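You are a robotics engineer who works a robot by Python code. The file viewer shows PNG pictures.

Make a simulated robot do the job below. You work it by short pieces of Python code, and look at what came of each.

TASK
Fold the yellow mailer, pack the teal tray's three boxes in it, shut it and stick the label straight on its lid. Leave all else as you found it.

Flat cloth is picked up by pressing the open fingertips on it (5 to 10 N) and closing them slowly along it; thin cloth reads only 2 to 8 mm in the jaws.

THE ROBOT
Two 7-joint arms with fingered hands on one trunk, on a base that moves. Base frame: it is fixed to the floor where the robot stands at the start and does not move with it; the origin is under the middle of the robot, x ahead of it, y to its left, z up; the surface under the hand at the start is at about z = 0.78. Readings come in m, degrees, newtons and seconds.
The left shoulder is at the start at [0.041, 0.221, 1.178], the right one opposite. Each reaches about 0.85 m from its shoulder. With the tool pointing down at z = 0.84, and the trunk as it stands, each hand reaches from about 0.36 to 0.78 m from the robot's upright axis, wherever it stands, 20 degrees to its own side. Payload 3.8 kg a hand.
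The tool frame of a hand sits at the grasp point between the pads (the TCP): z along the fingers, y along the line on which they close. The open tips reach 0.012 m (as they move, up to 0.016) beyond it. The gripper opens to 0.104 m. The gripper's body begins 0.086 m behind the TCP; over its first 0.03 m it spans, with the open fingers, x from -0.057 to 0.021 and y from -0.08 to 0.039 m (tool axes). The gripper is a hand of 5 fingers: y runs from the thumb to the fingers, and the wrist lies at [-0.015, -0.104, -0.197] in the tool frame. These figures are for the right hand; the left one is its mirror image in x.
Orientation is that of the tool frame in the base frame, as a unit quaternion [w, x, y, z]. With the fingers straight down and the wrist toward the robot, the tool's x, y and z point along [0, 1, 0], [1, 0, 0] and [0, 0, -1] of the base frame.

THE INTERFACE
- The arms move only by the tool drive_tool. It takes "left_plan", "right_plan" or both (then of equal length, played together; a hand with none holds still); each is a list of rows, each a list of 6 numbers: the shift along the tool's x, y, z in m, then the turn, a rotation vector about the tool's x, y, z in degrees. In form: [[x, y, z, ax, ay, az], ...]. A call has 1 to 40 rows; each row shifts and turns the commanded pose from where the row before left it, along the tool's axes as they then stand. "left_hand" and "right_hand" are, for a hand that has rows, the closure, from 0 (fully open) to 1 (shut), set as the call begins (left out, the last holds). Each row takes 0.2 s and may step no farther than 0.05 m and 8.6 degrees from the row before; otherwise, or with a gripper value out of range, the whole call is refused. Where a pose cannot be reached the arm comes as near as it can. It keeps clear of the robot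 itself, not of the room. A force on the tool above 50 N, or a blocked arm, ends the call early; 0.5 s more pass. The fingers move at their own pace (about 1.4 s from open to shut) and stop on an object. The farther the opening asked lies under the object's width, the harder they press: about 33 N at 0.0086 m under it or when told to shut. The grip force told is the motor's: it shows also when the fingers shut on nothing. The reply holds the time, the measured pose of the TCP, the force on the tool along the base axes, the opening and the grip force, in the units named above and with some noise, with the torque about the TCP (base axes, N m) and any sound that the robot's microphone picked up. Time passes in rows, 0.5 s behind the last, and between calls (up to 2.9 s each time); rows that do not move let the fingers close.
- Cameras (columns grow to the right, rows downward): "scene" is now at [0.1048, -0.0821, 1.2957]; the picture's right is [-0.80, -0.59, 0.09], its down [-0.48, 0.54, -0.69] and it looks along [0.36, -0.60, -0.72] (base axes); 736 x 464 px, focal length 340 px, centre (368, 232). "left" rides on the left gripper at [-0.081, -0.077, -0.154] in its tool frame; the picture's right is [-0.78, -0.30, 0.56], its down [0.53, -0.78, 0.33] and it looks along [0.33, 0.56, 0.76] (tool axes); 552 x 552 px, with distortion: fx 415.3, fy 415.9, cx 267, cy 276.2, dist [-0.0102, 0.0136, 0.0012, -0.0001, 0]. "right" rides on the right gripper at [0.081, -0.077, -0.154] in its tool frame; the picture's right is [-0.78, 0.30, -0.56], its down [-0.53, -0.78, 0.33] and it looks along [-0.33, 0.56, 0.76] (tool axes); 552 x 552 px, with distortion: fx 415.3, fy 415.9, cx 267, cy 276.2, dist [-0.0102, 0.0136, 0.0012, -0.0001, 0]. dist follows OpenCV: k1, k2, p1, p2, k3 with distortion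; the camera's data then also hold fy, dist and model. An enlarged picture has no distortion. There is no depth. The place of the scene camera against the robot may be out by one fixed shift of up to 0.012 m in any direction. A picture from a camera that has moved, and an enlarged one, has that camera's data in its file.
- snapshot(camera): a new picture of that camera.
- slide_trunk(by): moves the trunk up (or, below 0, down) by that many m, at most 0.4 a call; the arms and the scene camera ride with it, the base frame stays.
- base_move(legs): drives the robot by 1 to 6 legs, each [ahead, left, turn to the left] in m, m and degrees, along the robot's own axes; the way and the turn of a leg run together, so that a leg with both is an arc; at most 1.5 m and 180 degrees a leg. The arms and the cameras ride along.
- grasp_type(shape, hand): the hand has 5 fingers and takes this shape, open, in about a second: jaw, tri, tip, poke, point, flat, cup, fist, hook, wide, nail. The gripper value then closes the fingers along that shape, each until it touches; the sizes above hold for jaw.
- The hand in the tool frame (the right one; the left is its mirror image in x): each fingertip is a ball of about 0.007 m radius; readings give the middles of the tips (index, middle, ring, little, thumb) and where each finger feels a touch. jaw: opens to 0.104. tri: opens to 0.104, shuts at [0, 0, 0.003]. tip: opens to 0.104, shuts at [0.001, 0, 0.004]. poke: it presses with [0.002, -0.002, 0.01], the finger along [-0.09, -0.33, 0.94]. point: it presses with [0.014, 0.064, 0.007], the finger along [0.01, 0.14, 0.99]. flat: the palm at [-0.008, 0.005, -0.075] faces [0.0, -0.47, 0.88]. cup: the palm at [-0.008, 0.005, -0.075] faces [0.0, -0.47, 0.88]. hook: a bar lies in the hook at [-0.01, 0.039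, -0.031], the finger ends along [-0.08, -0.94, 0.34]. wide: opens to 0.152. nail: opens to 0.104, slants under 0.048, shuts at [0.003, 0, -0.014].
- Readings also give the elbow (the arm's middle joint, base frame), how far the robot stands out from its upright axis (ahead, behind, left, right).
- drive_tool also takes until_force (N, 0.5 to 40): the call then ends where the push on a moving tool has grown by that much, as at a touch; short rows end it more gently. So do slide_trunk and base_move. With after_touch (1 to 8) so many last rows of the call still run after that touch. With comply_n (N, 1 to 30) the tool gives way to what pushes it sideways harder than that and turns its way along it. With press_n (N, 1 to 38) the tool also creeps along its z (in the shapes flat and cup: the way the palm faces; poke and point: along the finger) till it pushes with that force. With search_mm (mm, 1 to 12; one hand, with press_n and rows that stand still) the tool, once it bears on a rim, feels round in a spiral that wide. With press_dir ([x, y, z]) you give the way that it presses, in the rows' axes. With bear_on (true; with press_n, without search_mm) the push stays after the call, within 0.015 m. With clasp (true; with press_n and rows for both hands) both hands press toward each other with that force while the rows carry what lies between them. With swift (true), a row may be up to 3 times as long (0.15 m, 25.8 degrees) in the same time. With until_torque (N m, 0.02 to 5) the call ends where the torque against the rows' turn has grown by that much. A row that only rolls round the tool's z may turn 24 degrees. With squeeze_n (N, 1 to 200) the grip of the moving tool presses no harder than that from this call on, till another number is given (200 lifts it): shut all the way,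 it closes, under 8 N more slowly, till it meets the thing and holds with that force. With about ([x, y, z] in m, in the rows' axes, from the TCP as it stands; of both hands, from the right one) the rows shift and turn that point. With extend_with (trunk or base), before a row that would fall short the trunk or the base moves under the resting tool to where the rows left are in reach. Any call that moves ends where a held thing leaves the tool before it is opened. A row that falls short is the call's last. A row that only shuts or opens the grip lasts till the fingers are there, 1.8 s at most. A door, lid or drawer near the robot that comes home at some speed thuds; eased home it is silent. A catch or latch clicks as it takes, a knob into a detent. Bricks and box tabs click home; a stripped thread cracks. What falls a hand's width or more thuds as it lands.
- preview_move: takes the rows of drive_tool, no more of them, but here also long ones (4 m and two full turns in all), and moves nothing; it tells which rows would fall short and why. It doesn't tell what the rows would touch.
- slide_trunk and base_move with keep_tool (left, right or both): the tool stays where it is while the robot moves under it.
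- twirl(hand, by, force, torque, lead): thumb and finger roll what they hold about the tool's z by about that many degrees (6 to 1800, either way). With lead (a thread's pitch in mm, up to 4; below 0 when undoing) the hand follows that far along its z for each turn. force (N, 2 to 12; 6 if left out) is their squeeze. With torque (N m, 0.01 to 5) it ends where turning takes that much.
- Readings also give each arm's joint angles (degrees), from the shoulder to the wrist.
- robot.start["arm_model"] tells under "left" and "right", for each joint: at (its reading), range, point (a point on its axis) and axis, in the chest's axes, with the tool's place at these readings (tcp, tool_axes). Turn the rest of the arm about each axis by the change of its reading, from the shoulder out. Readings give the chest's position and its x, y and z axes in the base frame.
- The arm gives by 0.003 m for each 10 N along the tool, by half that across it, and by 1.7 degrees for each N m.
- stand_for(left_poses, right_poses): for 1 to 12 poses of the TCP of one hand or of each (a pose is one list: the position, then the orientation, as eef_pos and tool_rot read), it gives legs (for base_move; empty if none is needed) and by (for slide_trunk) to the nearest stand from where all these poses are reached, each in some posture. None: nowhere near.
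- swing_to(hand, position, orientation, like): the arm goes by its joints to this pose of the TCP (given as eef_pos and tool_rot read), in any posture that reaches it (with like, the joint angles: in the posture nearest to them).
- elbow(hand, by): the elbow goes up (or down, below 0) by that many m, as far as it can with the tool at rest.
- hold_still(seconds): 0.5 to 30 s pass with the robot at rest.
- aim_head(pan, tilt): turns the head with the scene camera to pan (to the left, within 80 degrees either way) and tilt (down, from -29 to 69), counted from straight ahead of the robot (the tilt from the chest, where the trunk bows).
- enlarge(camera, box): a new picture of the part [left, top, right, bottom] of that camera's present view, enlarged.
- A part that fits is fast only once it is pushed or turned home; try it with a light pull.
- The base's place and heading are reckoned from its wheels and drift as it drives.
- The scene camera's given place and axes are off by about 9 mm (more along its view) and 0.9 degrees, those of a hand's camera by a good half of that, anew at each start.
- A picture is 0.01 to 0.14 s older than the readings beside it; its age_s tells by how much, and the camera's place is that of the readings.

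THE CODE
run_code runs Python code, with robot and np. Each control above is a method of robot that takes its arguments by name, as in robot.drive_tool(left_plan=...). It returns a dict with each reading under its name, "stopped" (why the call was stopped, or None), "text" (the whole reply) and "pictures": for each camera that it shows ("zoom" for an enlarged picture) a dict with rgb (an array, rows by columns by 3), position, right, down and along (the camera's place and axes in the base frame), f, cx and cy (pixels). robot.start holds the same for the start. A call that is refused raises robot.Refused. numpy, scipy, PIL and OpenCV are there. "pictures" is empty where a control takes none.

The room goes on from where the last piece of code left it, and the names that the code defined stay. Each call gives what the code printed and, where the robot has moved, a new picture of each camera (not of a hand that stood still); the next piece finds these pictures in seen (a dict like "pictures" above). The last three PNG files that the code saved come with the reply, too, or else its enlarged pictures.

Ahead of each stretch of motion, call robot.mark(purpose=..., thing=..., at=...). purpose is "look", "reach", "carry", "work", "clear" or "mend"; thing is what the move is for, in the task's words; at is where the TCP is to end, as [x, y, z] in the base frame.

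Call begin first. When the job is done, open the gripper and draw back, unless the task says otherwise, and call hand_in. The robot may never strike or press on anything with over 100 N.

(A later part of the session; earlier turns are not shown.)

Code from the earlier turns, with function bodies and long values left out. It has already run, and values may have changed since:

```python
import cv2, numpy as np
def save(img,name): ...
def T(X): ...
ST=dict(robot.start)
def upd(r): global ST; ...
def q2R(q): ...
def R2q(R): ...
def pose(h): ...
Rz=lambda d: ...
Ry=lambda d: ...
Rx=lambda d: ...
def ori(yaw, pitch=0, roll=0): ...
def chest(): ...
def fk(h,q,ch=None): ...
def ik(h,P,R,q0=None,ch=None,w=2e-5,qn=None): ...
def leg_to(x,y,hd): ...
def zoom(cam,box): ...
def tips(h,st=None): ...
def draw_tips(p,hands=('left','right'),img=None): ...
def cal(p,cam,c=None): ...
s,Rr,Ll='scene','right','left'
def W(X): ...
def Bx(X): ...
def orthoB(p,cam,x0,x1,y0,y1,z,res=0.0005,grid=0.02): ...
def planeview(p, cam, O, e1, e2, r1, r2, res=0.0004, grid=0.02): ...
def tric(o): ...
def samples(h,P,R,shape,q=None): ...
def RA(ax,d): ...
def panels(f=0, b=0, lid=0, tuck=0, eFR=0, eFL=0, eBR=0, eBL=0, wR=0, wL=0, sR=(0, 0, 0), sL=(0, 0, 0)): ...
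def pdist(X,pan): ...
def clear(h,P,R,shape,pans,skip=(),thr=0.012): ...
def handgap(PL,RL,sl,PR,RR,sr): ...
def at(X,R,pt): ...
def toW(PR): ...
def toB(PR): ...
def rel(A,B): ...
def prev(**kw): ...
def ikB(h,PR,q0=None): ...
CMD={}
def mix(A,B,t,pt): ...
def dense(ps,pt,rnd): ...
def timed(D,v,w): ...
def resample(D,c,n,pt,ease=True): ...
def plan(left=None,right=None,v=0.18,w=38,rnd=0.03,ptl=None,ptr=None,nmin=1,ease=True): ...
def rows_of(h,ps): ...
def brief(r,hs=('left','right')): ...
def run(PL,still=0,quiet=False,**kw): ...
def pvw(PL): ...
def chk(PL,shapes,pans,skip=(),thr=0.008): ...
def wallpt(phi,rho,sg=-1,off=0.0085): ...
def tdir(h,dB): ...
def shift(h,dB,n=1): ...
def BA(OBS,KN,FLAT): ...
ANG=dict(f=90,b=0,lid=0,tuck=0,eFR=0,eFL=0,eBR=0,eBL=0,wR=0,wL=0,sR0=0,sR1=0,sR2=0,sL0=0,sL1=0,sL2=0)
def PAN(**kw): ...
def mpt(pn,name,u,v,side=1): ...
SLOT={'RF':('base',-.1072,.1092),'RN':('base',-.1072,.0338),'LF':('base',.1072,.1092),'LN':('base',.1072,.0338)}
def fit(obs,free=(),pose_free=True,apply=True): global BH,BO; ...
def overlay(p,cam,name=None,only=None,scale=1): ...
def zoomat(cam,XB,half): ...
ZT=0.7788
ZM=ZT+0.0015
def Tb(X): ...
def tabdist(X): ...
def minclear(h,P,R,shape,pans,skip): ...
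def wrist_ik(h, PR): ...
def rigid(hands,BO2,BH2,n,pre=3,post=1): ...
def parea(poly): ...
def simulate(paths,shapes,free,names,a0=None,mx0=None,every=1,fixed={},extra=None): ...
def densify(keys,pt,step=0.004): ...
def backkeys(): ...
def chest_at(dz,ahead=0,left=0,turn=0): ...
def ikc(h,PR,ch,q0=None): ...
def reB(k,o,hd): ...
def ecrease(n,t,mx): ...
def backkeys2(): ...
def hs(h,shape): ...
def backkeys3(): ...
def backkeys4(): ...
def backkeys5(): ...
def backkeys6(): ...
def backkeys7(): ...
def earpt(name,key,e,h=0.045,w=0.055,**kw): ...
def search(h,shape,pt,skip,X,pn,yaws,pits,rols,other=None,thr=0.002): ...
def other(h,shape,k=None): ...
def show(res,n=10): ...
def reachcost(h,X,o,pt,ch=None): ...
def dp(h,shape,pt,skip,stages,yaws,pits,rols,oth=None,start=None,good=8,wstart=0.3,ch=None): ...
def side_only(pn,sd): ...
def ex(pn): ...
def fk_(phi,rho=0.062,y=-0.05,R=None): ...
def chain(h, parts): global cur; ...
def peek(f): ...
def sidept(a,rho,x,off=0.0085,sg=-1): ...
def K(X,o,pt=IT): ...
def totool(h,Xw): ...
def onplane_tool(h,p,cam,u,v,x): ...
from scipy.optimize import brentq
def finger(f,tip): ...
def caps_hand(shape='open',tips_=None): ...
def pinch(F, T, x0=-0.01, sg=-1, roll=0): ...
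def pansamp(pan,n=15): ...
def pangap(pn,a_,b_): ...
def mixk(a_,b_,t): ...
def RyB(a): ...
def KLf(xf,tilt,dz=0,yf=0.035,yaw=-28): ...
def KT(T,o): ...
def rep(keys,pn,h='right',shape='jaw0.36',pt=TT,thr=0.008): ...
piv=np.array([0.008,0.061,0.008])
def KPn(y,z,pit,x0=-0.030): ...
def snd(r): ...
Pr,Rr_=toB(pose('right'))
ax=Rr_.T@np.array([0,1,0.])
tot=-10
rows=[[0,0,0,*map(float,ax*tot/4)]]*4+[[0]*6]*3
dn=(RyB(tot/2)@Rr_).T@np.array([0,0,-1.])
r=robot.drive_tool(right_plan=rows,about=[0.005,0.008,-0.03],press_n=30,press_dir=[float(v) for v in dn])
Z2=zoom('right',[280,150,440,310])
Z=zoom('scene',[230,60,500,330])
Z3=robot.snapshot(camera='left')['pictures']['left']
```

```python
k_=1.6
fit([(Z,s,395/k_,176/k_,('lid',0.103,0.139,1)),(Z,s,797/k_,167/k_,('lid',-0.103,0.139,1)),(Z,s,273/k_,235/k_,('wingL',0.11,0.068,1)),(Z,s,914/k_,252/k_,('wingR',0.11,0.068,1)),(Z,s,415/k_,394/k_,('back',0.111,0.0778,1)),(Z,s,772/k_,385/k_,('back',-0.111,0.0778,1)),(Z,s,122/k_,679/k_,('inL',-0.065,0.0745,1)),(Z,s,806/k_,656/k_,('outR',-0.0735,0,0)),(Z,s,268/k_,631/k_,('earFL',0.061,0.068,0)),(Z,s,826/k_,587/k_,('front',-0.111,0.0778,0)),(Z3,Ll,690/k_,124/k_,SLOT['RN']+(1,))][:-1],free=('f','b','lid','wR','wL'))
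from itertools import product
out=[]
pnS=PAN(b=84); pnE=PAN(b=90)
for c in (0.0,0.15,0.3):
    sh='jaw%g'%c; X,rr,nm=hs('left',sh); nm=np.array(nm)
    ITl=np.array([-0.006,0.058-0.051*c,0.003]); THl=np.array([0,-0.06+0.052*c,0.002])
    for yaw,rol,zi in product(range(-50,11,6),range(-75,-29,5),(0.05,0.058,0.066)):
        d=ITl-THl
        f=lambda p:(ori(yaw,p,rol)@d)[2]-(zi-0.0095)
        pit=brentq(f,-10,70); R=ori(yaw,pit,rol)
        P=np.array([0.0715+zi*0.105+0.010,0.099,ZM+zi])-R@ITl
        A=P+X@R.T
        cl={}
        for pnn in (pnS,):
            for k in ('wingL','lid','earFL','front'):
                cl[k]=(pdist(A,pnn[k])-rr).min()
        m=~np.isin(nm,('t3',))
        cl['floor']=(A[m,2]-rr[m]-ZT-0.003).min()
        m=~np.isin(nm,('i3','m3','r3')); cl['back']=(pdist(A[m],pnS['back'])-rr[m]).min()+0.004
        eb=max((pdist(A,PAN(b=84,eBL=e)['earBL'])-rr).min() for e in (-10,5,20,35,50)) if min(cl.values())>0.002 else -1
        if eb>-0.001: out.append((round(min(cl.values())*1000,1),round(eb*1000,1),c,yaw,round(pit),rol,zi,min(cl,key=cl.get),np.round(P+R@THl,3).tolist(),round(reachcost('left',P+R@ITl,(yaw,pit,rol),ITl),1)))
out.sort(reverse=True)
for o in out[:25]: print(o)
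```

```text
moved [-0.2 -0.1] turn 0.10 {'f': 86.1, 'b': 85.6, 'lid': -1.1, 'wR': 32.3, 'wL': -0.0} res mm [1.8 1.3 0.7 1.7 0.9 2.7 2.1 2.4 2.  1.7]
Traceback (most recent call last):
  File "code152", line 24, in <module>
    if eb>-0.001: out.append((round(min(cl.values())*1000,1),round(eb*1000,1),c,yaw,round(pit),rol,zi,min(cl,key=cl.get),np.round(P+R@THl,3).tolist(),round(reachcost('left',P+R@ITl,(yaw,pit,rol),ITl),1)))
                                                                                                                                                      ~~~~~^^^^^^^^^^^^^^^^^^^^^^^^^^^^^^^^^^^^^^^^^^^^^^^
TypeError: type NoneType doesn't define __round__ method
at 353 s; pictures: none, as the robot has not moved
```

```python
out=[]
pnS=PAN(b=85); EB={e:PAN(b=85,eBL=e)['earBL'] for e in (-10,5,20,35,50)}
for c in (0.0,0.15,0.3):
    sh='jaw%g'%c; X,rr,nm=hs('left',sh); nm=np.array(nm)
    ITl=np.array([-0.006,0.058-0.051*c,0.003]); THl=np.array([0,-0.06+0.052*c,0.002])
    for yaw,rol,zi in product(range(-50,11,6),range(-75,-29,5),(0.05,0.058,0.066)):
        d=ITl-THl
        f=lambda p:(ori(yaw,p,rol)@d)[2]-(zi-0.0095)
        pit=brentq(f,-10,70); R=ori(yaw,pit,rol)
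        P=np.array([0.0715+zi*0.09+0.010,0.099,ZM+zi])-R@ITl
        A=P+X@R.T
        cl={k:(pdist(A,pnS[k])-rr).min() for k in ('wingL','lid','earFL','front')}
        m=~np.isin(nm,('t3',)); cl['floor']=(A[m,2]-rr[m]-ZT-0.003).min()
        m=~np.isin(nm,('i3','m3','r3')); cl['back']=(pdist(A[m],pnS['back'])-rr[m]).min()+0.004
        if min(cl.values())<0.001: continue
        ebs={e:(pdist(A,p_)-rr).min() for e,p_ in EB.items()}; e=max(ebs,key=ebs.get)
        rc=reachcost('left',P+R@ITl,(yaw,pit,rol),ITl)
        if ebs[e]>-0.002 and rc is not None: out.append((round(min(cl.values())*1000,1),round(ebs[e]*1000,1),e,c,yaw,round(pit),rol,zi,min(cl,key=cl.get),np.round(P+R@THl,3).tolist(),round(rc,1)))
out.sort(reverse=True)
for o in out[:25]: print([float(v) if isinstance(v,np.floating) else v for v in o])
```

```text
[10.5, 7.0, 50, 0.3, -50, 25, -45, 0.05, 'back', [0.04, 0.161, 0.79], 4.4]
[10.5, 6.5, 50, 0.15, -50, 21, -50, 0.05, 'back', [0.029, 0.174, 0.79], 8.3]
[10.4, 6.3, 5, 0.15, -44, 21, -55, 0.05, 'floor', [0.021, 0.168, 0.79], 5.3]
[10.2, 6.9, -10, 0.3, -44, 25, -50, 0.05, 'floor', [0.034, 0.156, 0.79], 2.6]
[9.8, 5.9, 5, 0.15, -44, 26, -55, 0.058, 'lid', [0.025, 0.165, 0.79], 6.2]
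[9.7, 5.9, 5, 0.3, -38, 25, -50, 0.05, 'back', [0.028, 0.15, 0.79], 0.0]
[9.6, 6.0, -10, 0.3, -44, 25, -45, 0.05, 'back', [0.034, 0.156, 0.79], 0.0]
[9.4, 5.5, 5, 0.15, -50, 21, -45, 0.05, 'back', [0.029, 0.174, 0.79], 2.6]
[9.4, 5.4, 5, 0.15, -44, 21, -50, 0.05, 'back', [0.021, 0.168, 0.79], 0.6]
[9.2, 5.2, 5, 0.15, -38, 21, -55, 0.05, 'back', [0.014, 0.16, 0.79], 0.0]
[9.0, 6.0, 5, 0.15, -38, 21, -60, 0.05, 'floor', [0.014, 0.16, 0.79], 3.1]
[9.0, 5.9, 50, 0.3, -50, 26, -40, 0.05, 'wingL', [0.04, 0.161, 0.79], 0.0]
[8.9, 7.1, -10, 0.3, -44, 25, -55, 0.05, 'floor', [0.033, 0.156, 0.79], 7.4]
[8.9, 5.7, 5, 0.3, -32, 25, -55, 0.05, 'floor', [0.023, 0.144, 0.79], 0.0]
[8.9, 5.1, -10, 0.3, -38, 25, -55, 0.05, 'floor', [0.028, 0.15, 0.79], 0.8]
[8.9, 4.9, 5, 0.15, -32, 21, -60, 0.05, 'back', [0.008, 0.152, 0.79], 0.0]
[8.8, 5.7, 5, 0.15, -38, 26, -60, 0.058, 'floor', [0.018, 0.158, 0.79], 4.2]
[8.7, 4.8, 5, 0.3, -32, 25, -50, 0.05, 'back', [0.023, 0.144, 0.79], 0.0]
[8.6, 4.6, 5, 0.15, -38, 26, -55, 0.058, 'back', [0.018, 0.158, 0.79], 0.0]
[8.5, 4.3, 5, 0.3, -26, 25, -55, 0.05, 'back', [0.018, 0.137, 0.79], 0.0]
[8.4, 5.9, -10, 0.3, -38, 31, -55, 0.058, 'floor', [0.032, 0.147, 0.79], 2.3]
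[8.4, 4.8, 5, 0.15, -44, 26, -50, 0.058, 'lid', [0.025, 0.165, 0.79], 1.4]
[8.4, 4.3, 5, 0.15, -32, 26, -60, 0.058, 'back', [0.012, 0.15, 0.79], 0.0]
[8.3, 4.7, 5, 0.3, -32, 31, -55, 0.058, 'lid', [0.028, 0.141, 0.79], 0.0]
[8.3, 4.4, 5, 0.15, -44, 21, -45, 0.05, 'back', [0.022, 0.168, 0.79], 0.0]
at 353 s; pictures: none, as the robot has not moved
```

```python
def roll_right(tot,n,press,about,still=1,bear=True):
    Pr,R_=toB(pose('right')); ax=R_.T@np.array([0,1,0.])
    rows=[[0,0,0,*map(float,ax*tot/n)]]*n+[[0]*6]*still
    dn=(RyB(tot/2)@R_).T@np.array([0,0,-1.])
    r=robot.drive_tool(right_plan=rows,about=about,press_n=press,press_dir=[float(v) for v in dn],bear_on=bear); upd(r); CMD.pop('right',None); brief(r); snd(r)
    print(ST['right_wrist_torque']); return r
robot.mark(purpose='mend',thing='yellow mailer: set the front and back walls fully upright so that the right wall can seat',at=[float(v) for v in pose('right')[0]])
r=roll_right(8,2,22,[0.006,0.010,0.003])
Pl,Rl=toB(pose('left')); ax=Rl.T@np.array([0,1,0.]); tot=4.5
dn=(RyB(tot/2)@Rl).T@np.array([0,0,-1.])
r=upd(robot.drive_tool(left_plan=[[0,0,0,*map(float,ax*tot/2)]]*2,about=[float(v) for v in piv],press_n=22,press_dir=[float(v) for v in dn])); CMD.pop('left',None); brief(ST); snd(ST)
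print(ST['left_wrist_torque'])
Z2=zoom('right',[280,150,440,310]); save(Z2['rgb'],'b.png')
Z=zoom('scene',[410,250,470,310]); save(Z['rgb'],'a.png')
```

```text
t=354.1 stop=None
 l tcp[-0.0584  0.0585  0.803 ] idx[-0.0121  0.0236  0.7936] thb[-0.1098  0.0887  0.8089] F[ 4.5 -1.5 24. ] w=0.0970 g=0.2 q=[26, 28, -38, 118, 30, -82, 24]
 r tcp[ 0.0091 -0.1122  0.7949] idx[ 0.0056 -0.1005  0.7912] thb[ 0.0088 -0.1197  0.7917] F[-5.6 -1.2 19.9] w=0.0126 g=14.2 q=[76, 57, -93, 105, -92, 29, 118]
  >left_still pressing with: 24
  >left_touch: [-, [0.0159, 0.0609, 0.0112], -, -, -]
  >right_still pressing with: 22
  >right_touch: [[0.0068, 0.0107, 0.0085], [-0.0116, 0.0075, 0.0019], [-0.0282, 0.0079, -0.0011], -, [0.0018, -0.0013, 0.002]]
  >right joints allow a turn about the tool's z of: [10.0, -240.0]
[0.12, 0.03, 0.0]
t=355.1 stop=None
 l tcp[-0.0556  0.0582  0.808 ] idx[-0.0101  0.0233  0.7954] thb[-0.1065  0.0884  0.8175] F[ 5.9 -1.9 24.6] w=0.0971 g=0.1 q=[29, 27, -36, 116, 35, -86, 23]
 r tcp[ 0.0092 -0.1121  0.7948] idx[ 0.0057 -0.1004  0.7911] thb[ 0.0089 -0.1196  0.7915] F[-6.7 -1.2 22.7] w=0.0126 g=13.9 q=[76, 57, -93, 105, -92, 29, 118]
  >left_touch: [-, [0.0146, 0.0612, 0.0111], -, -, [0.0001, -0.0391, -0.0471]]
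  >right_still pressing with: 22
  >right_touch: [[0.0074, 0.0114, 0.0083], [-0.0117, 0.0072, 0.0027], [-0.0283, 0.0072, -0.0013], -, [0.0024, -0.0021, 0.0013]]
  >left joints allow a turn about the tool's z of: [190.0, -50.0]
[-0.84, -1.37, 0.03]
at 356 s; pictures: scene, right, left, b.png, a.png
```

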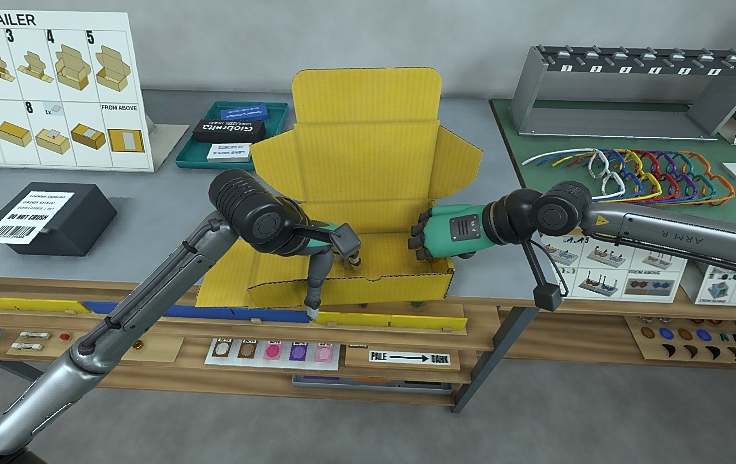

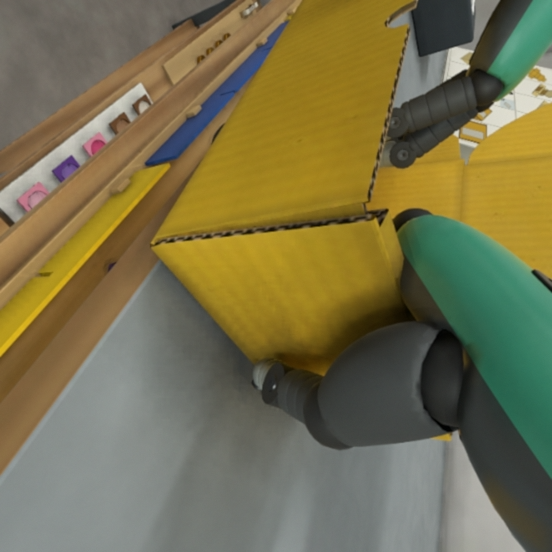

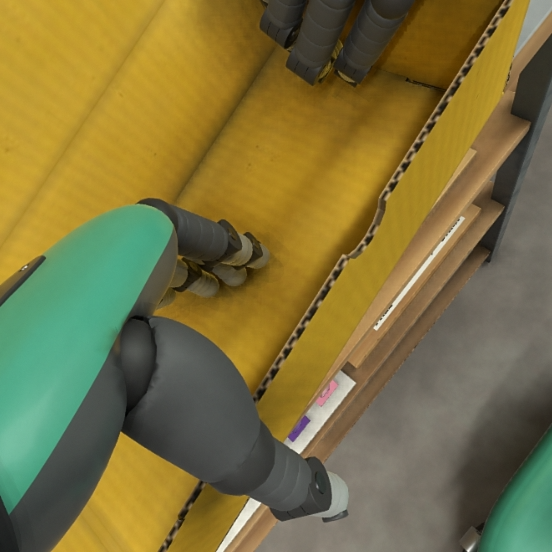

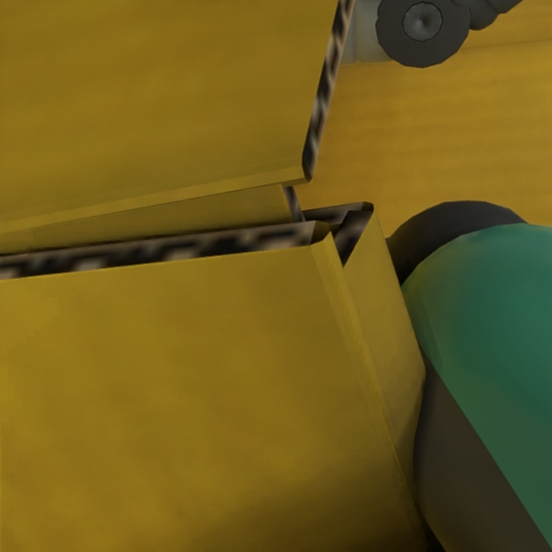

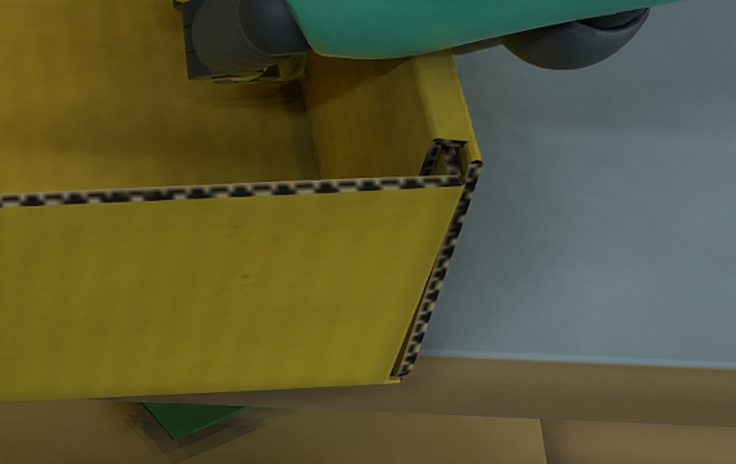

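```python
robot.mark(purpose='work',thing='yellow mailer: press the top of the right wall down onto the ears',at=[float(v) for v in pose('right')[0]])
r=roll_right(-11,3,30,[0.006,0.010,0.003],still=0,bear=False)
r=robot.drive_tool(right_plan=[[0]*6]*8,right_hand=0.52,press_n=34,press_dir=tdir('right',[0,0,-1])); upd(r); CMD.pop('right',None); brief(r); snd(r)
print(ST['right_wrist_torque'],ST['right_fingertips'])
Z2=zoom('right',[280,150,440,310]); save(Z2['rgb'],'b.png')
Z=zoom('scene',[410,250,470,310]); save(Z['rgb'],'a.png')
```

```text
t=356.8 stop=None
 l tcp[-0.0553  0.0585  0.8078] idx[-0.0099  0.0236  0.7951] thb[-0.1021  0.0853  0.8165] F[ 4.8 -1.4 25.3] w=0.0932 g=0.1 q=[29, 27, -36, 116, 35, -86, 23]
 r tcp[ 0.0091 -0.1116  0.7996] idx[ 0.0059 -0.1008  0.7934] thb[ 0.0073 -0.1195  0.7969] F[ 3.5  0.6 35.1] w=0.0120 g=13.5 q=[74, 59, -93, 110, -109, 24, 128]
  >left_touch: [-, [0.0149, 0.0615, 0.0116], -, -, [-0.0002, -0.0393, -0.0459]]
  >right_touch: [[0.0071, 0.0078, 0.0068], -, [-0.0271, 0.0065, -0.0014], -, [0.0029, -0.0032, 0.0021]]
  >right joints allow a turn about the tool's z of: [70.0, -230.0]
  >heard: click, click
  !! heard: click, click
[0.0, 2.55, -0.73]
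t=359.9 stop=None
 l tcp[-0.0581  0.059   0.808 ] idx[-0.0129  0.0237  0.7952] thb[-0.1095  0.09    0.8178] F[-1.6 -0.8 28.2] w=0.1005 g=0.0 q=[29, 27, -36, 116, 35, -86, 23]
 r tcp[ 0.0075 -0.1047  0.7985] idx[ 0.0059 -0.0716  0.7925] thb[ 0.0096 -0.1378  0.7961] F[ 4.3  8.4 28.1] w=0.0509 g=0.1 q=[73, 59, -93, 110, -109, 21, 127]
  >left_mean force: [1.48, -1.98, 27.4]
  >left_touch: [-, [0.0153, 0.0632, 0.0115], -, -, [-0.0002, -0.0308, -0.0472]]
  >right_mean force: [6.09, 5.81, 28.71]
  >right_touch: [[0.0091, 0.0343, 0.0123], -, -, -, -]
  >right joints allow a turn about the tool's z of: [70.0, -230.0]
[0.4, 1.34, -0.32] [[0.0052, 0.033, 0.004], [-0.0106, 0.0324, 0.0038], [-0.0282, 0.0323, -0.0004], [-0.0424, 0.0342, -0.0122], [-0.0005, -0.0331, 0.003]]
at 360 s; pictures: scene, right, left, b.png, a.png
```

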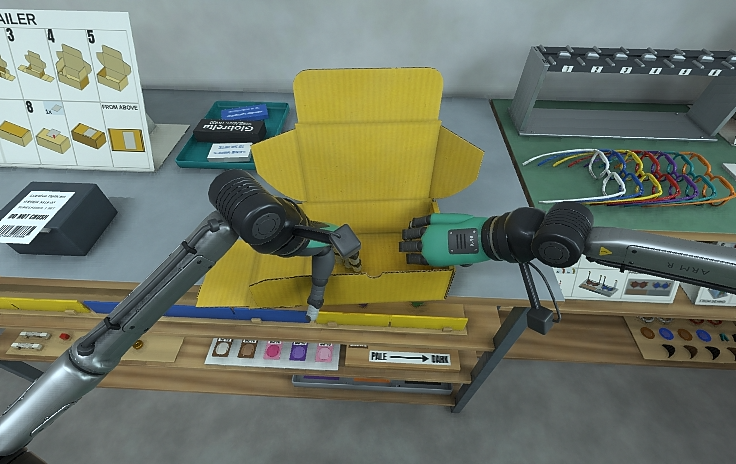

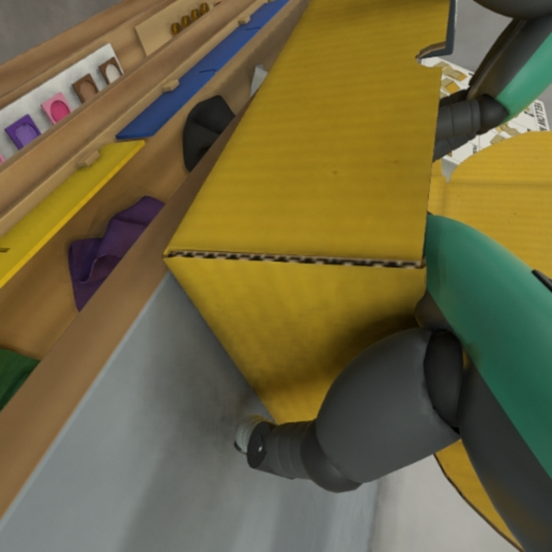

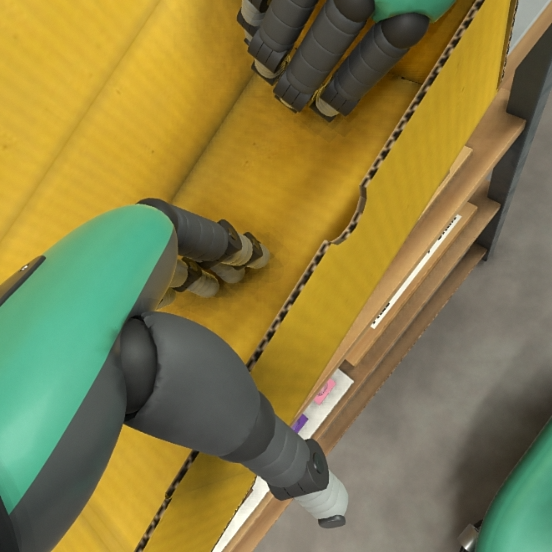

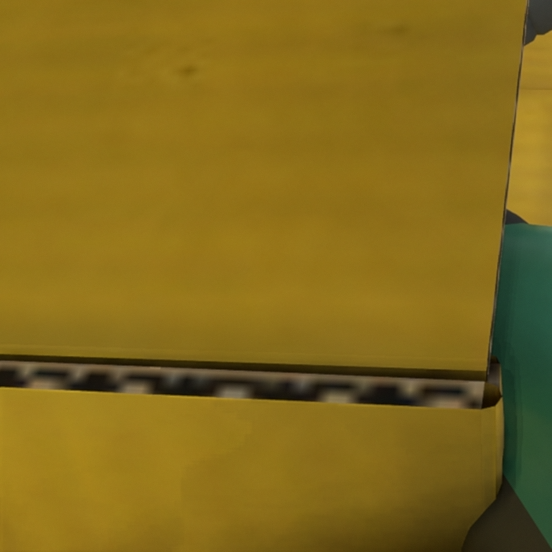

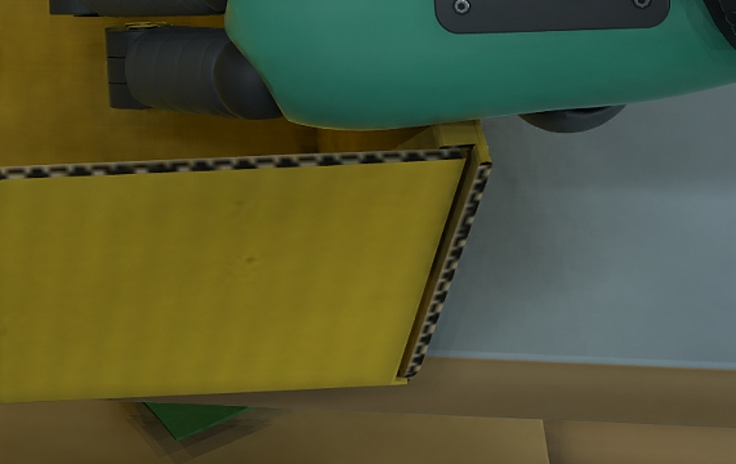

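```python
robot.mark(purpose='work',thing='yellow mailer: hold the base down',at=[float(v) for v in pose('right')[0]])
r=roll_right(9,2,25,[0.007,0.034,0.004],still=1)
Z3=zoom('left',[230,0,450,130]); save(Z3['rgb'],'c.png')
ANG.update(f=90,b=88,sR0=90,sR1=90,sR2=90,eFR=90,eBR=90)
Z=zoom('scene',[190,60,500,330]); overlay(Z,'scene','a.png',scale=1.6)
```

```text
t=361.1 stop=None
 l tcp[-0.0556  0.0574  0.8069] idx[-0.0103  0.0222  0.7942] thb[-0.1054  0.0869  0.818 ] F[ 3.1 -3.2 25. ] w=0.0969 g=0.2 q=[29, 27, -37, 116, 35, -86, 23]
 r tcp[ 0.0084 -0.1081  0.7954] idx[ 0.0064 -0.0729  0.7908] thb[ 0.0102 -0.1411  0.7921] F[-0.9  4.1 23.8] w=0.0519 g=0.1 q=[75, 57, -93, 106, -93, 26, 117]
  >left_touch: [-, [0.0166, 0.0611, 0.0111], -, -, -]
  >right_still pressing with: 25
  >right_touch: [[0.0087, 0.0364, 0.0103], -, -, -, -]
  >right joints allow a turn about the tool's z of: [10.0, -240.0]
[0.91, -0.18, 0.02]
at 362 s; pictures: scene, right, c.png, a.png
```

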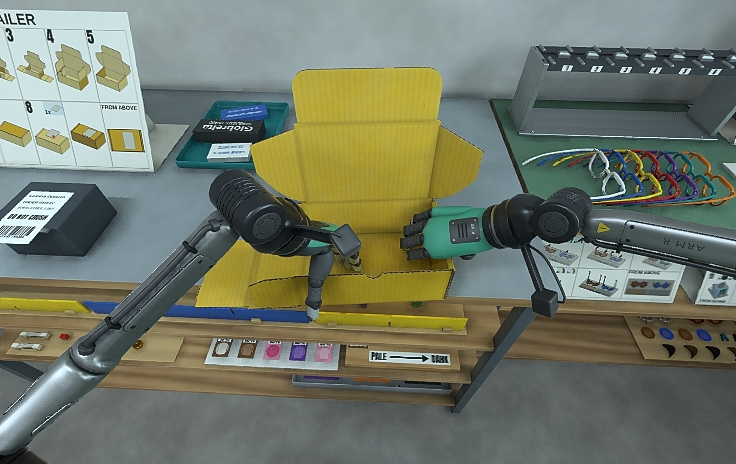

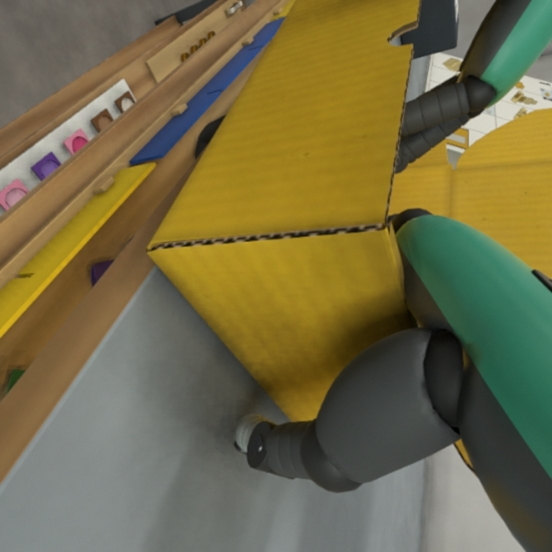

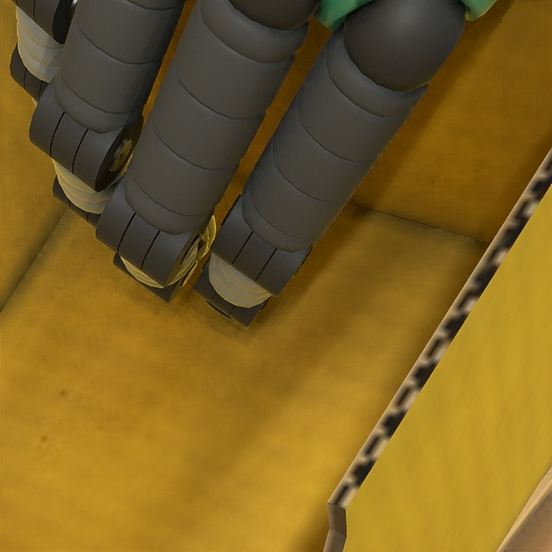

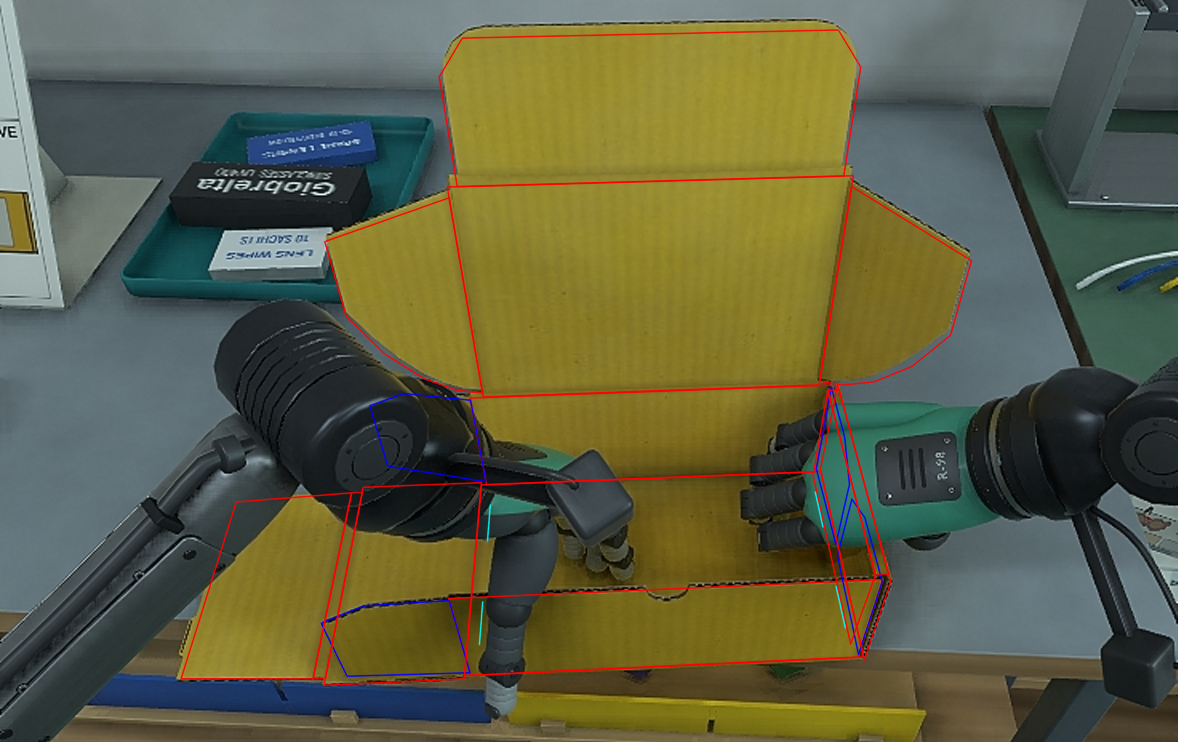

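```python
ANG.update(b=85.6,f=88.5)
ITl=np.array([-0.006,0.058,0.003]); ZE=ZM+0.052
def KLi(x,y,z,o): return at([x,y,z],ori(*o),ITl)
Pl,Rl=toB(pose('left'))
ro=-62
keys1=[(Pl+[-0.006,0,0.05],Rl),(np.array([-0.058,0.075,ZT+0.118]),ori(-28,-6,-8)),(np.array([-0.01,0.205,ZT+0.12]),ori(-26,0,-40)),KLi(0.105,0.215,ZE+0.018,(-24,0,ro)),KLi(0.104,0.163,ZE,(-22,0,ro))]
keys2=[KLi(0.075,0.160,ZE,(-23,0,ro)),KLi(0.045,0.150,ZE,(-25,0,ro)),KLi(0.021,0.137,ZE,(-24,0,ro)),KLi(0.023,0.136,ZE,(-8,0,ro)),KLi(0.055,0.143,ZE,(0,0,ro))]
p1=densify([(Pl,Rl)]+keys1,ITl)
print(chk({'left':[toW(k) for k in p1[6:]]},{'left':'jaw','right':'jaw0.52'},PAN(),thr=0.012))
p2=densify([keys1[-1]]+keys2,ITl)
a,mx_=simulate({'left':p2},{'left':'jaw'},('eBL','eFL'),('earBL','earFL'),every=4)
pn1={k:v for k,v in PAN().items() if k not in('earBL','earFL')}
print(chk({'left':[toW(k) for k in p2]},{'left':'jaw','right':'jaw0.52'},pn1,thr=0.012))
kD=keys2[-1]
for c in (0.15,0.3,0.45,0.55):
    a,mx_=simulate({'left':[kD]},{'left':'jaw%g'%c},('eBL','eFL'),('earBL','earFL'),a0=dict(zip(('eBL','eFL'),a)),mx0=mx_)
kE=(kD[0]+[-0.001,-0.079,0],kD[1])
p3=densify([kD,kE],ITl)
a,mx_=simulate({'left':p3},{'left':'jaw0.55'},('eBL','eFL'),('earBL','earFL'),a0=dict(zip(('eBL','eFL'),a)),mx0=mx_,every=2)
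print(chk({'left':[toW(k) for k in p3]},{'left':'jaw0.55','right':'jaw0.52'},pn1,thr=0.014), kD[0],kE[0])
```

```text
near: {'l:i2-earBL': (4, 94), 'l:i3-earBL': (5, 89), 'l:t1-front': (10, 0), 'l:m3-earBL': (10, 91), 'l:t2-front': (11, 0)} gap: (63, 'i2', 'm1', 0)
0 {'eBL': 0, 'eFL': 0} []
4 {'eBL': 0, 'eFL': 0} []
8 {'eBL': 11, 'eFL': 0} ['l:i3-earBL 0.4N']
12 {'eBL': 30, 'eFL': 0} ['l:i3-earBL 0.7N']
16 {'eBL': 47, 'eFL': 0} ['l:i3-earBL 0.9N']
20 {'eBL': 63, 'eFL': 0} ['l:i3-earBL 1.1N']
24 {'eBL': 72, 'eFL': 0} ['l:i3-earBL 1.1N']
28 {'eBL': 72, 'eFL': 1} ['l:i3-earBL 1.1N']
32 {'eBL': 68, 'eFL': 8} ['l:i3-earBL 1.1N', 'l:t2-earFL 0.3N']
36 {'eBL': 57, 'eFL': 19} ['l:i3-earBL 0.8N', 'l:t2-earFL 0.4N']
39 {'eBL': 46, 'eFL': 29} ['l:i3-earBL 0.3N', 'l:t3-earFL 0.9N']
near: {'l:l3-outL': (10, 13), 'l:l3-stripL': (10, 14)} gap: (176, 'i3', 'm1', 27)
0 {'eBL': 53, 'eFL': 39} ['l:i3-earBL 0.6N', 'l:t3-earFL 1.0N']
0 {'eBL': 58, 'eFL': 47} ['l:i3-earBL 0.8N', 'l:t3-earFL 1.1N']
0 {'eBL': 63, 'eFL': 53} ['l:i3-earBL 0.8N', 'l:t3-earFL 1.0N']
0 {'eBL': 65, 'eFL': 57} ['l:i3-earBL 0.9N', 'l:t3-earFL 1.0N']
0 {'eBL': 65, 'eFL': 57} ['l:i3-earBL 0.9N', 'l:t3-earFL 1.0N']
2 {'eBL': 72, 'eFL': 65} ['l:i3-earBL 1.2N', 'l:t3-earFL 1.3N']
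4 {'eBL': 81, 'eFL': 74} ['l:i3-earBL 1.4N', 'l:t3-earFL 1.5N']
6 {'eBL': 90, 'eFL': 84} ['l:i3-earBL 1.6N', 'l:t3-earFL 1.9N']
8 {'eBL': 99, 'eFL': 96} ['l:i3-earBL 1.7N', 'l:t3-earFL 2.2N']
10 {'eBL': 108, 'eFL': 108} ['l:i3-earBL 1.8N', 'l:t3-earFL 2.4N']
12 {'eBL': 116, 'eFL': 119} ['l:i3-earBL 1.9N', 'l:t3-earFL 2.5N']
14 {'eBL': 124, 'eFL': 128} ['l:i3-earBL 1.9N', 'l:t3-earFL 2.5N']
16 {'eBL': 130, 'eFL': 136} ['l:i3-earBL 1.8N', 'l:t3-earFL 2.4N']
18 {'eBL': 136, 'eFL': 142} ['l:i3-earBL 2.0N', 'l:t3-earFL 2.3N']
20 {'eBL': 142, 'eFL': 147} ['l:m2-earBL 2.5N', 'l:t3-earFL 2.1N']
near: {'l:l3-outL': (9, 0), 'l:l3-base': (9, 16), 'l:l3-stripL': (12, 0), 'l:l3-bench': (12, 0), 'l:l2-outL': (13, 0), 'l:l2-stripL': (13, 0), 'l:l2-base': (13, 20), 'l:l2-inL': (14, 0)} gap: (105, 'i3', 'm1', 20) [-0.003   0.1485  0.8284] [-0.004   0.0695  0.8284]
at 362 s; pictures: none, as the robot has not moved
```

```python
CMD.pop('left',None)
Pall=chain('left',[(keys1,dict(ptl=ITl,v=0.16,w=40,rnd=0.02)),(keys2+[kE],dict(ptl=ITl,v=0.12,w=38,rnd=0.01))])
print(len(Pall)); txt=pvw({'left':Pall[:40]}); print(txt)
if 'every row is in reach' in txt:
    robot.mark(purpose='reach',thing='yellow mailer: left ears',at=[float(v) for v in toW(keys1[-1])[0]])
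    kk=[(k[0]+[0,0,0.008],k[1]) for k in keys1[:3]]
    r=run(plan(left=kk,v=0.16,w=40,rnd=0.025))
    CMD.pop('left',None)
    r=run(plan(left=keys1[3:],ptl=ITl,v=0.12,w=38,rnd=0.02))
    Z3=seen['left'] if False else robot.snapshot(camera='left')['pictures']['left']; overlay(Z3,'left','c.png',scale=1.4)
```

```text
26
26 rows: every row is in reach
t=366.8 stop=None
 l tcp[-0.0116  0.2057  0.8943] idx[0.0378 0.1741 0.8917] thb[-0.0645  0.2311  0.8992] F[ 0.5 -1.2  0.3] w=0.0970 g=0.0 q=[19, 34, 4, 106, 76, -86, 8]
  >right_still pressing with: 25
  >right_touch: [[0.0093, 0.0372, 0.0108], -, -, -, -]
  >left joints allow a turn about the tool's z of: [110.0, -190.0]
t=369.0 stop=None
 l tcp[0.0517 0.1881 0.8271] idx[0.1037 0.1612 0.8317] thb[-0.003   0.2099  0.8272] F[ 0.1 -0.4  0.4] w=0.0970 g=0.1 q=[26, 22, 4, 75, 86, -80, -8]
  >right_still pressing with: 25
  >right_touch: [[0.0099, 0.0368, 0.0125], -, -, -, -]
  >left joints allow a turn about the tool's z of: [50.0, -140.0]
at 369 s; pictures: scene, left, c.png
```

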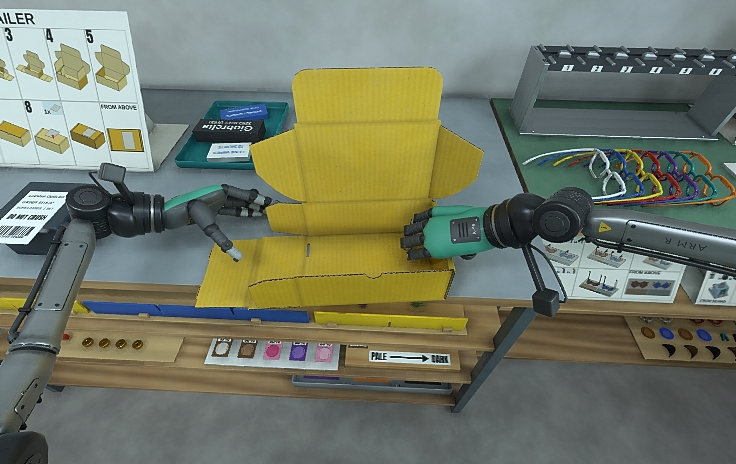

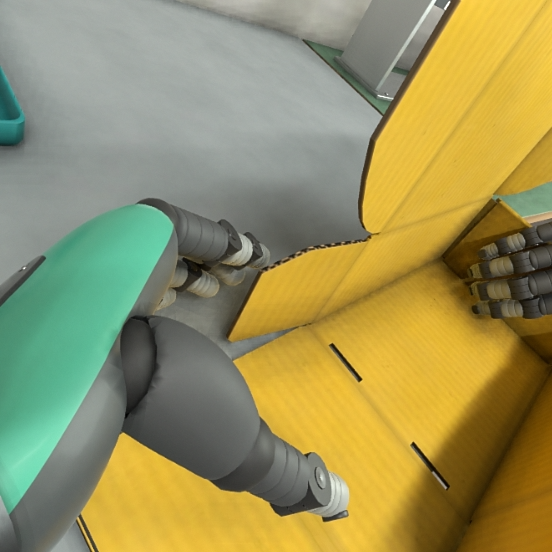

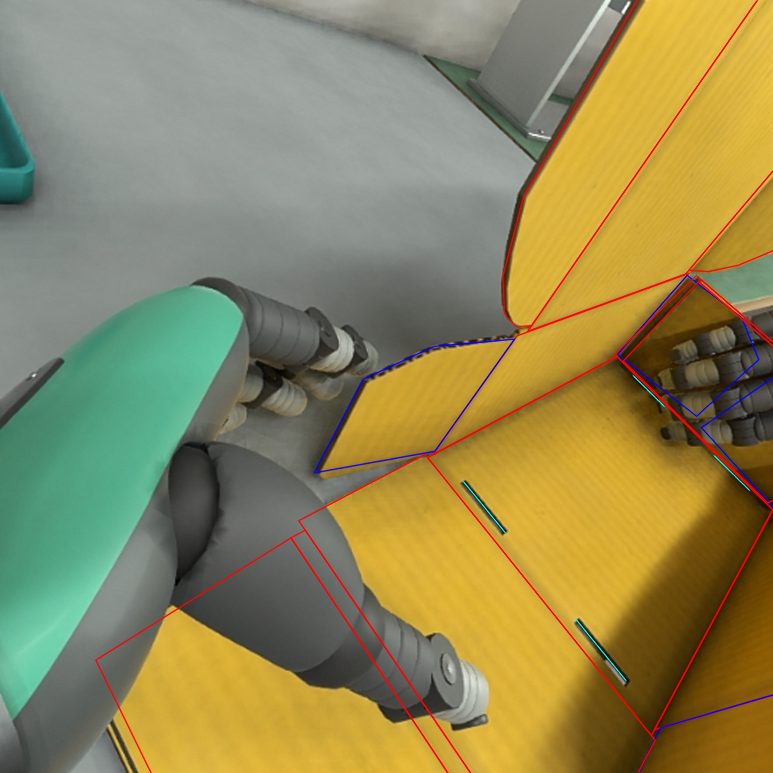

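```python
robot.mark(purpose='work',thing='yellow mailer: fold both left ears in',at=[float(v) for v in toW(kE)[0]])
r=run(plan(left=keys2,ptl=ITl,v=0.08,w=32,rnd=0.008))
kD2=(kD[0]+[0.001,-0.012,0],kD[1])
P_=plan(left=[kD2],v=0.02,nmin=4)
r=run(P_,left_hand=0.55)
print(ST['left_fingertips'])
```

```text
t=372.1 stop=None
 l tcp[-0.0006  0.1481  0.8284] idx[0.0504 0.1409 0.8313] thb[-0.0623  0.1478  0.8276] F[-1.3  2.6  0.9] w=0.0954 g=0.0 q=[0, 12, 9, 109, 69, -60, 12]
  >left_touch: [[-0.0085, 0.0472, 0.0097], -, -, -, [-0.001, -0.0561, 0.0025]]
  >right_still pressing with: 25
  >right_touch: [[0.0102, 0.0376, 0.0118], -, -, -, -]
  >left joints allow a turn about the tool's z of: [170.0, -160.0]
t=373.9 stop=None
 l tcp[-0.0003  0.1388  0.8273] idx[0.0472 0.1321 0.8289] thb[-0.0458  0.1355  0.8246] F[-0.   2.6  0. ] w=0.0828 g=5.1 q=[-1, 14, 6, 109, 69, -56, 15]
  >left_touch: [[-0.0082, 0.0455, 0.0098], -, -, -, [-0.0022, -0.0424, 0.0092]]
  >right_still pressing with: 25
  >right_touch: [[0.0097, 0.037, 0.0122], -, -, -, -]
  >left joints allow a turn about the tool's z of: [170.0, -160.0]
[[-0.0048, 0.0474, 0.0053], [0.0109, 0.0398, 0.0041], [0.0267, 0.0435, -0.0003], [0.042, 0.0438, -0.0128], [0.0011, -0.0455, 0.004]]
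at 374 s; pictures: scene, left
```

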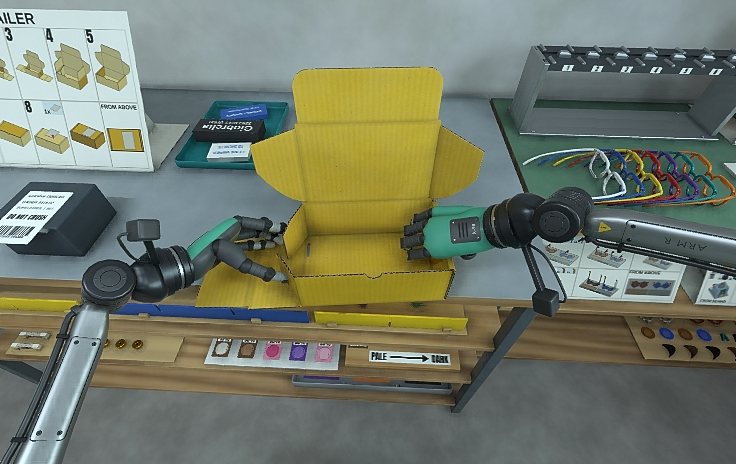

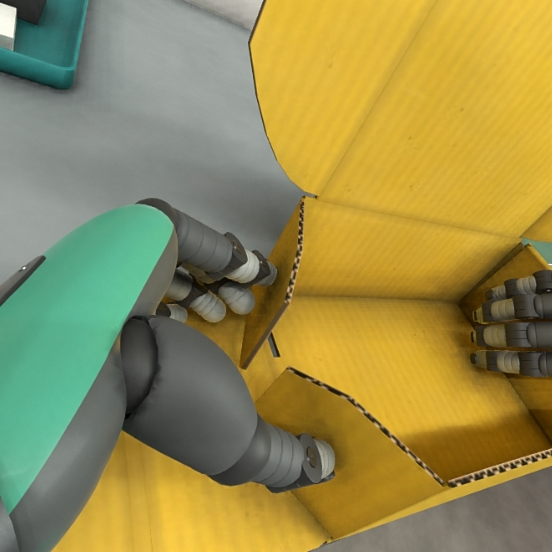

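```python
kD3=(kD[0]+[0.002,-0.022,0],kD[1])
r=run(plan(left=[kD3],v=0.012,nmin=5),left_hand=0.56)
print(ST['left_fingertips'])
```

```text
t=375.8 stop=None
 l tcp[0.0013 0.1254 0.8258] idx[0.031  0.119  0.8284] thb[-0.0133  0.1247  0.825 ] F[0.1 1.8 0.3] w=0.0379 g=16.4 q=[0, 14, 4, 110, 67, -56, 16]
  >left_touch: [[-0.0091, 0.0308, 0.012], -, -, -, [-0.0047, -0.0168, 0.0102]]
  >right_still pressing with: 25
  >right_touch: [[0.0097, 0.0374, 0.0115], -, -, -, -]
  >left joints allow a turn about the tool's z of: [170.0, -160.0]
[[-0.0055, 0.0296, 0.0046], [0.0104, 0.025, 0.0024], [0.027, 0.0314, -0.0001], [0.0418, 0.0323, -0.0118], [0.0004, -0.0146, 0.001]]
at 376 s; pictures: scene, left
```

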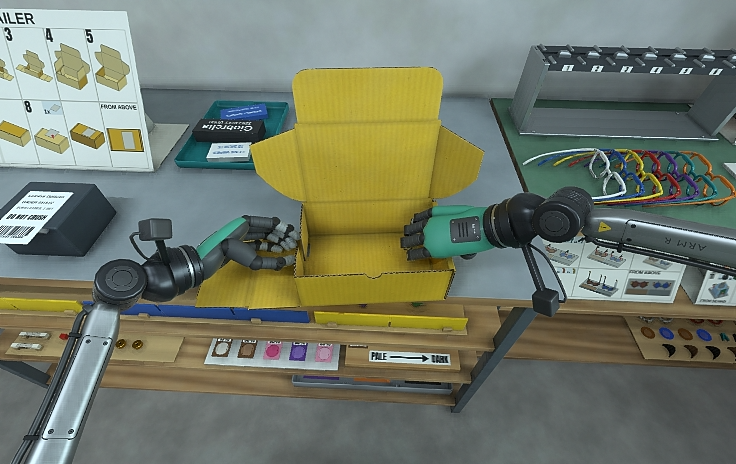

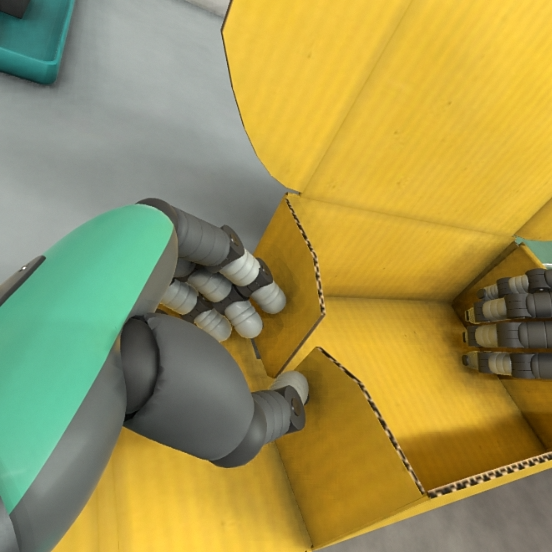

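```python
kE=(np.array([-0.001,0.0665,kD[0][2]]),kD[1])
r=run(plan(left=[kE],v=0.04,nmin=5),left_hand=0.5,still=2)
print(ST['left_fingertips'])
Z3=robot.snapshot(camera='left')['pictures']['left']; ANG.update(eBL=148,eFL=148); overlay(Z3,'left','c.png',scale=1.4,only=('earBL','earFL'))
```

```text
t=378.6 stop=None
 l tcp[0.0004 0.0662 0.8265] idx[0.0323 0.0601 0.8301] thb[-0.0298  0.0628  0.8248] F[-0.4  0.3  0.1] w=0.0477 g=1.0 q=[1, 12, -5, 110, 58, -50, 23]
  >left_mean force: [0.36, 1.27, -0.15]
  >left_touch: [-, [0.0097, 0.0509, -0.004], -, -, [-0.0042, -0.0386, 0.0051]]
  >right_mean force: [-1.21, 2.2, 25.09]
  >right_still pressing with: 25
  >right_touch: [[0.0094, 0.0363, 0.012], -, -, -, -]
  >left joints allow a turn about the tool's z of: [180.0, -150.0]
[[-0.0061, 0.0319, 0.0038], [0.0119, 0.0308, 0.0045], [0.0267, 0.0338, 0.0006], [0.0421, 0.0349, -0.0114], [0.0, -0.0302, 0.0037]]
at 379 s; pictures: scene, left, c.png
```

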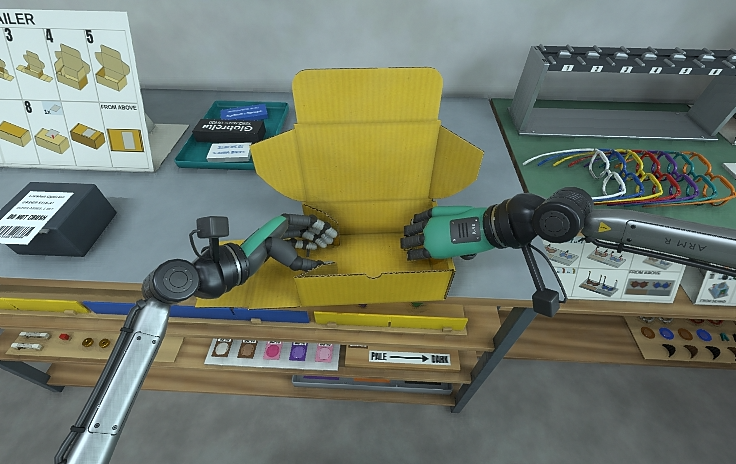

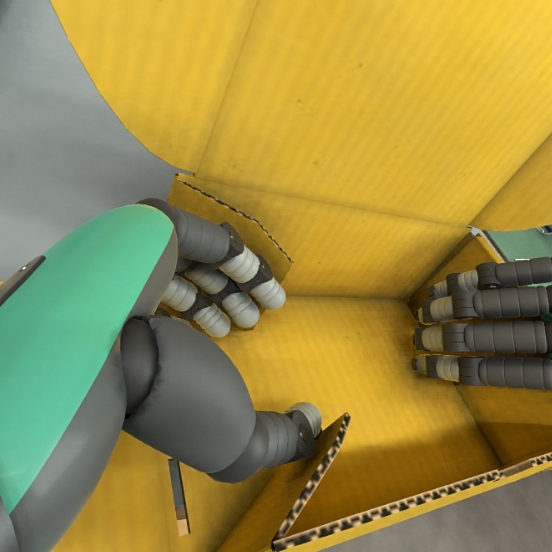

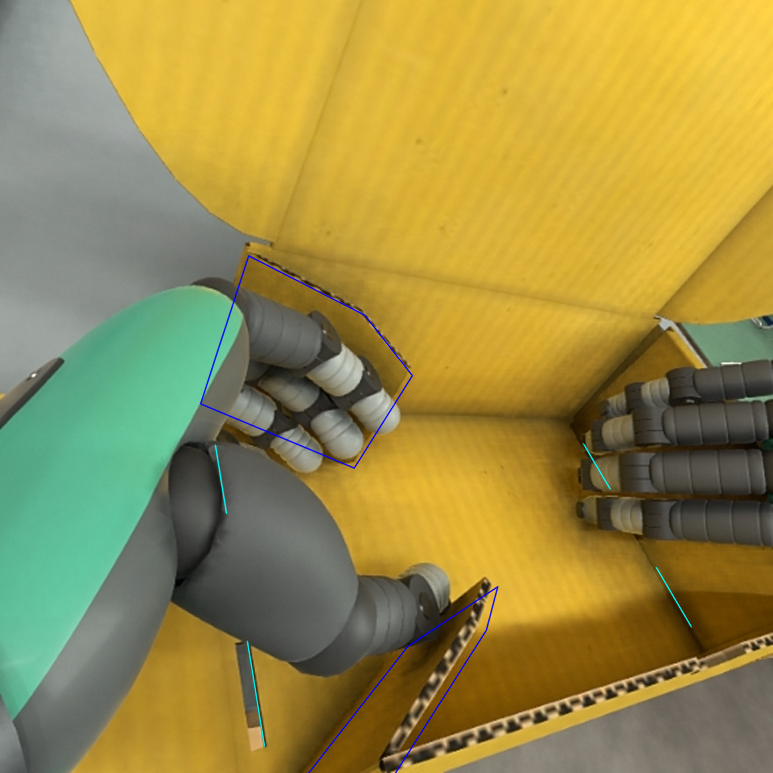

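```python
robot.mark(purpose='clear',thing='yellow mailer: left ears',at=[float(v) for v in W(np.array([-0.02,0.19,ZT+0.06]))])
kG=(np.array([-0.022,0.185,ZT+0.058]),ori(-1,12,-55))
r=run(plan(left=[(np.array([-0.001,0.14,kD[0][2]]),kD[1]),kG],v=0.1,rnd=0.02),left_hand=0.42)
ANG.update(eBL=85,eFL=85)
Z3=robot.snapshot(camera='left')['pictures']['left']; overlay(Z3,'left','c.png',scale=1.4)
Z=zoom('scene',[190,160,470,330]); overlay(Z,'scene','a.png',scale=1.5)
```

```text
t=380.7 stop=None
 l tcp[-0.0205  0.1856  0.8364] idx[0.0149 0.1789 0.8462] thb[-0.0574  0.1834  0.8272] F[-0.   0.1  0.3] w=0.0604 g=0.0 q=[-10, 21, 11, 115, 78, -49, 0]
  >right_still pressing with: 25
  >right_touch: [[0.0094, 0.0369, 0.0121], -, -, -, -]
  >left joints allow a turn about the tool's z of: [170.0, -160.0]
at 381 s; pictures: scene, left, c.png, a.png
```

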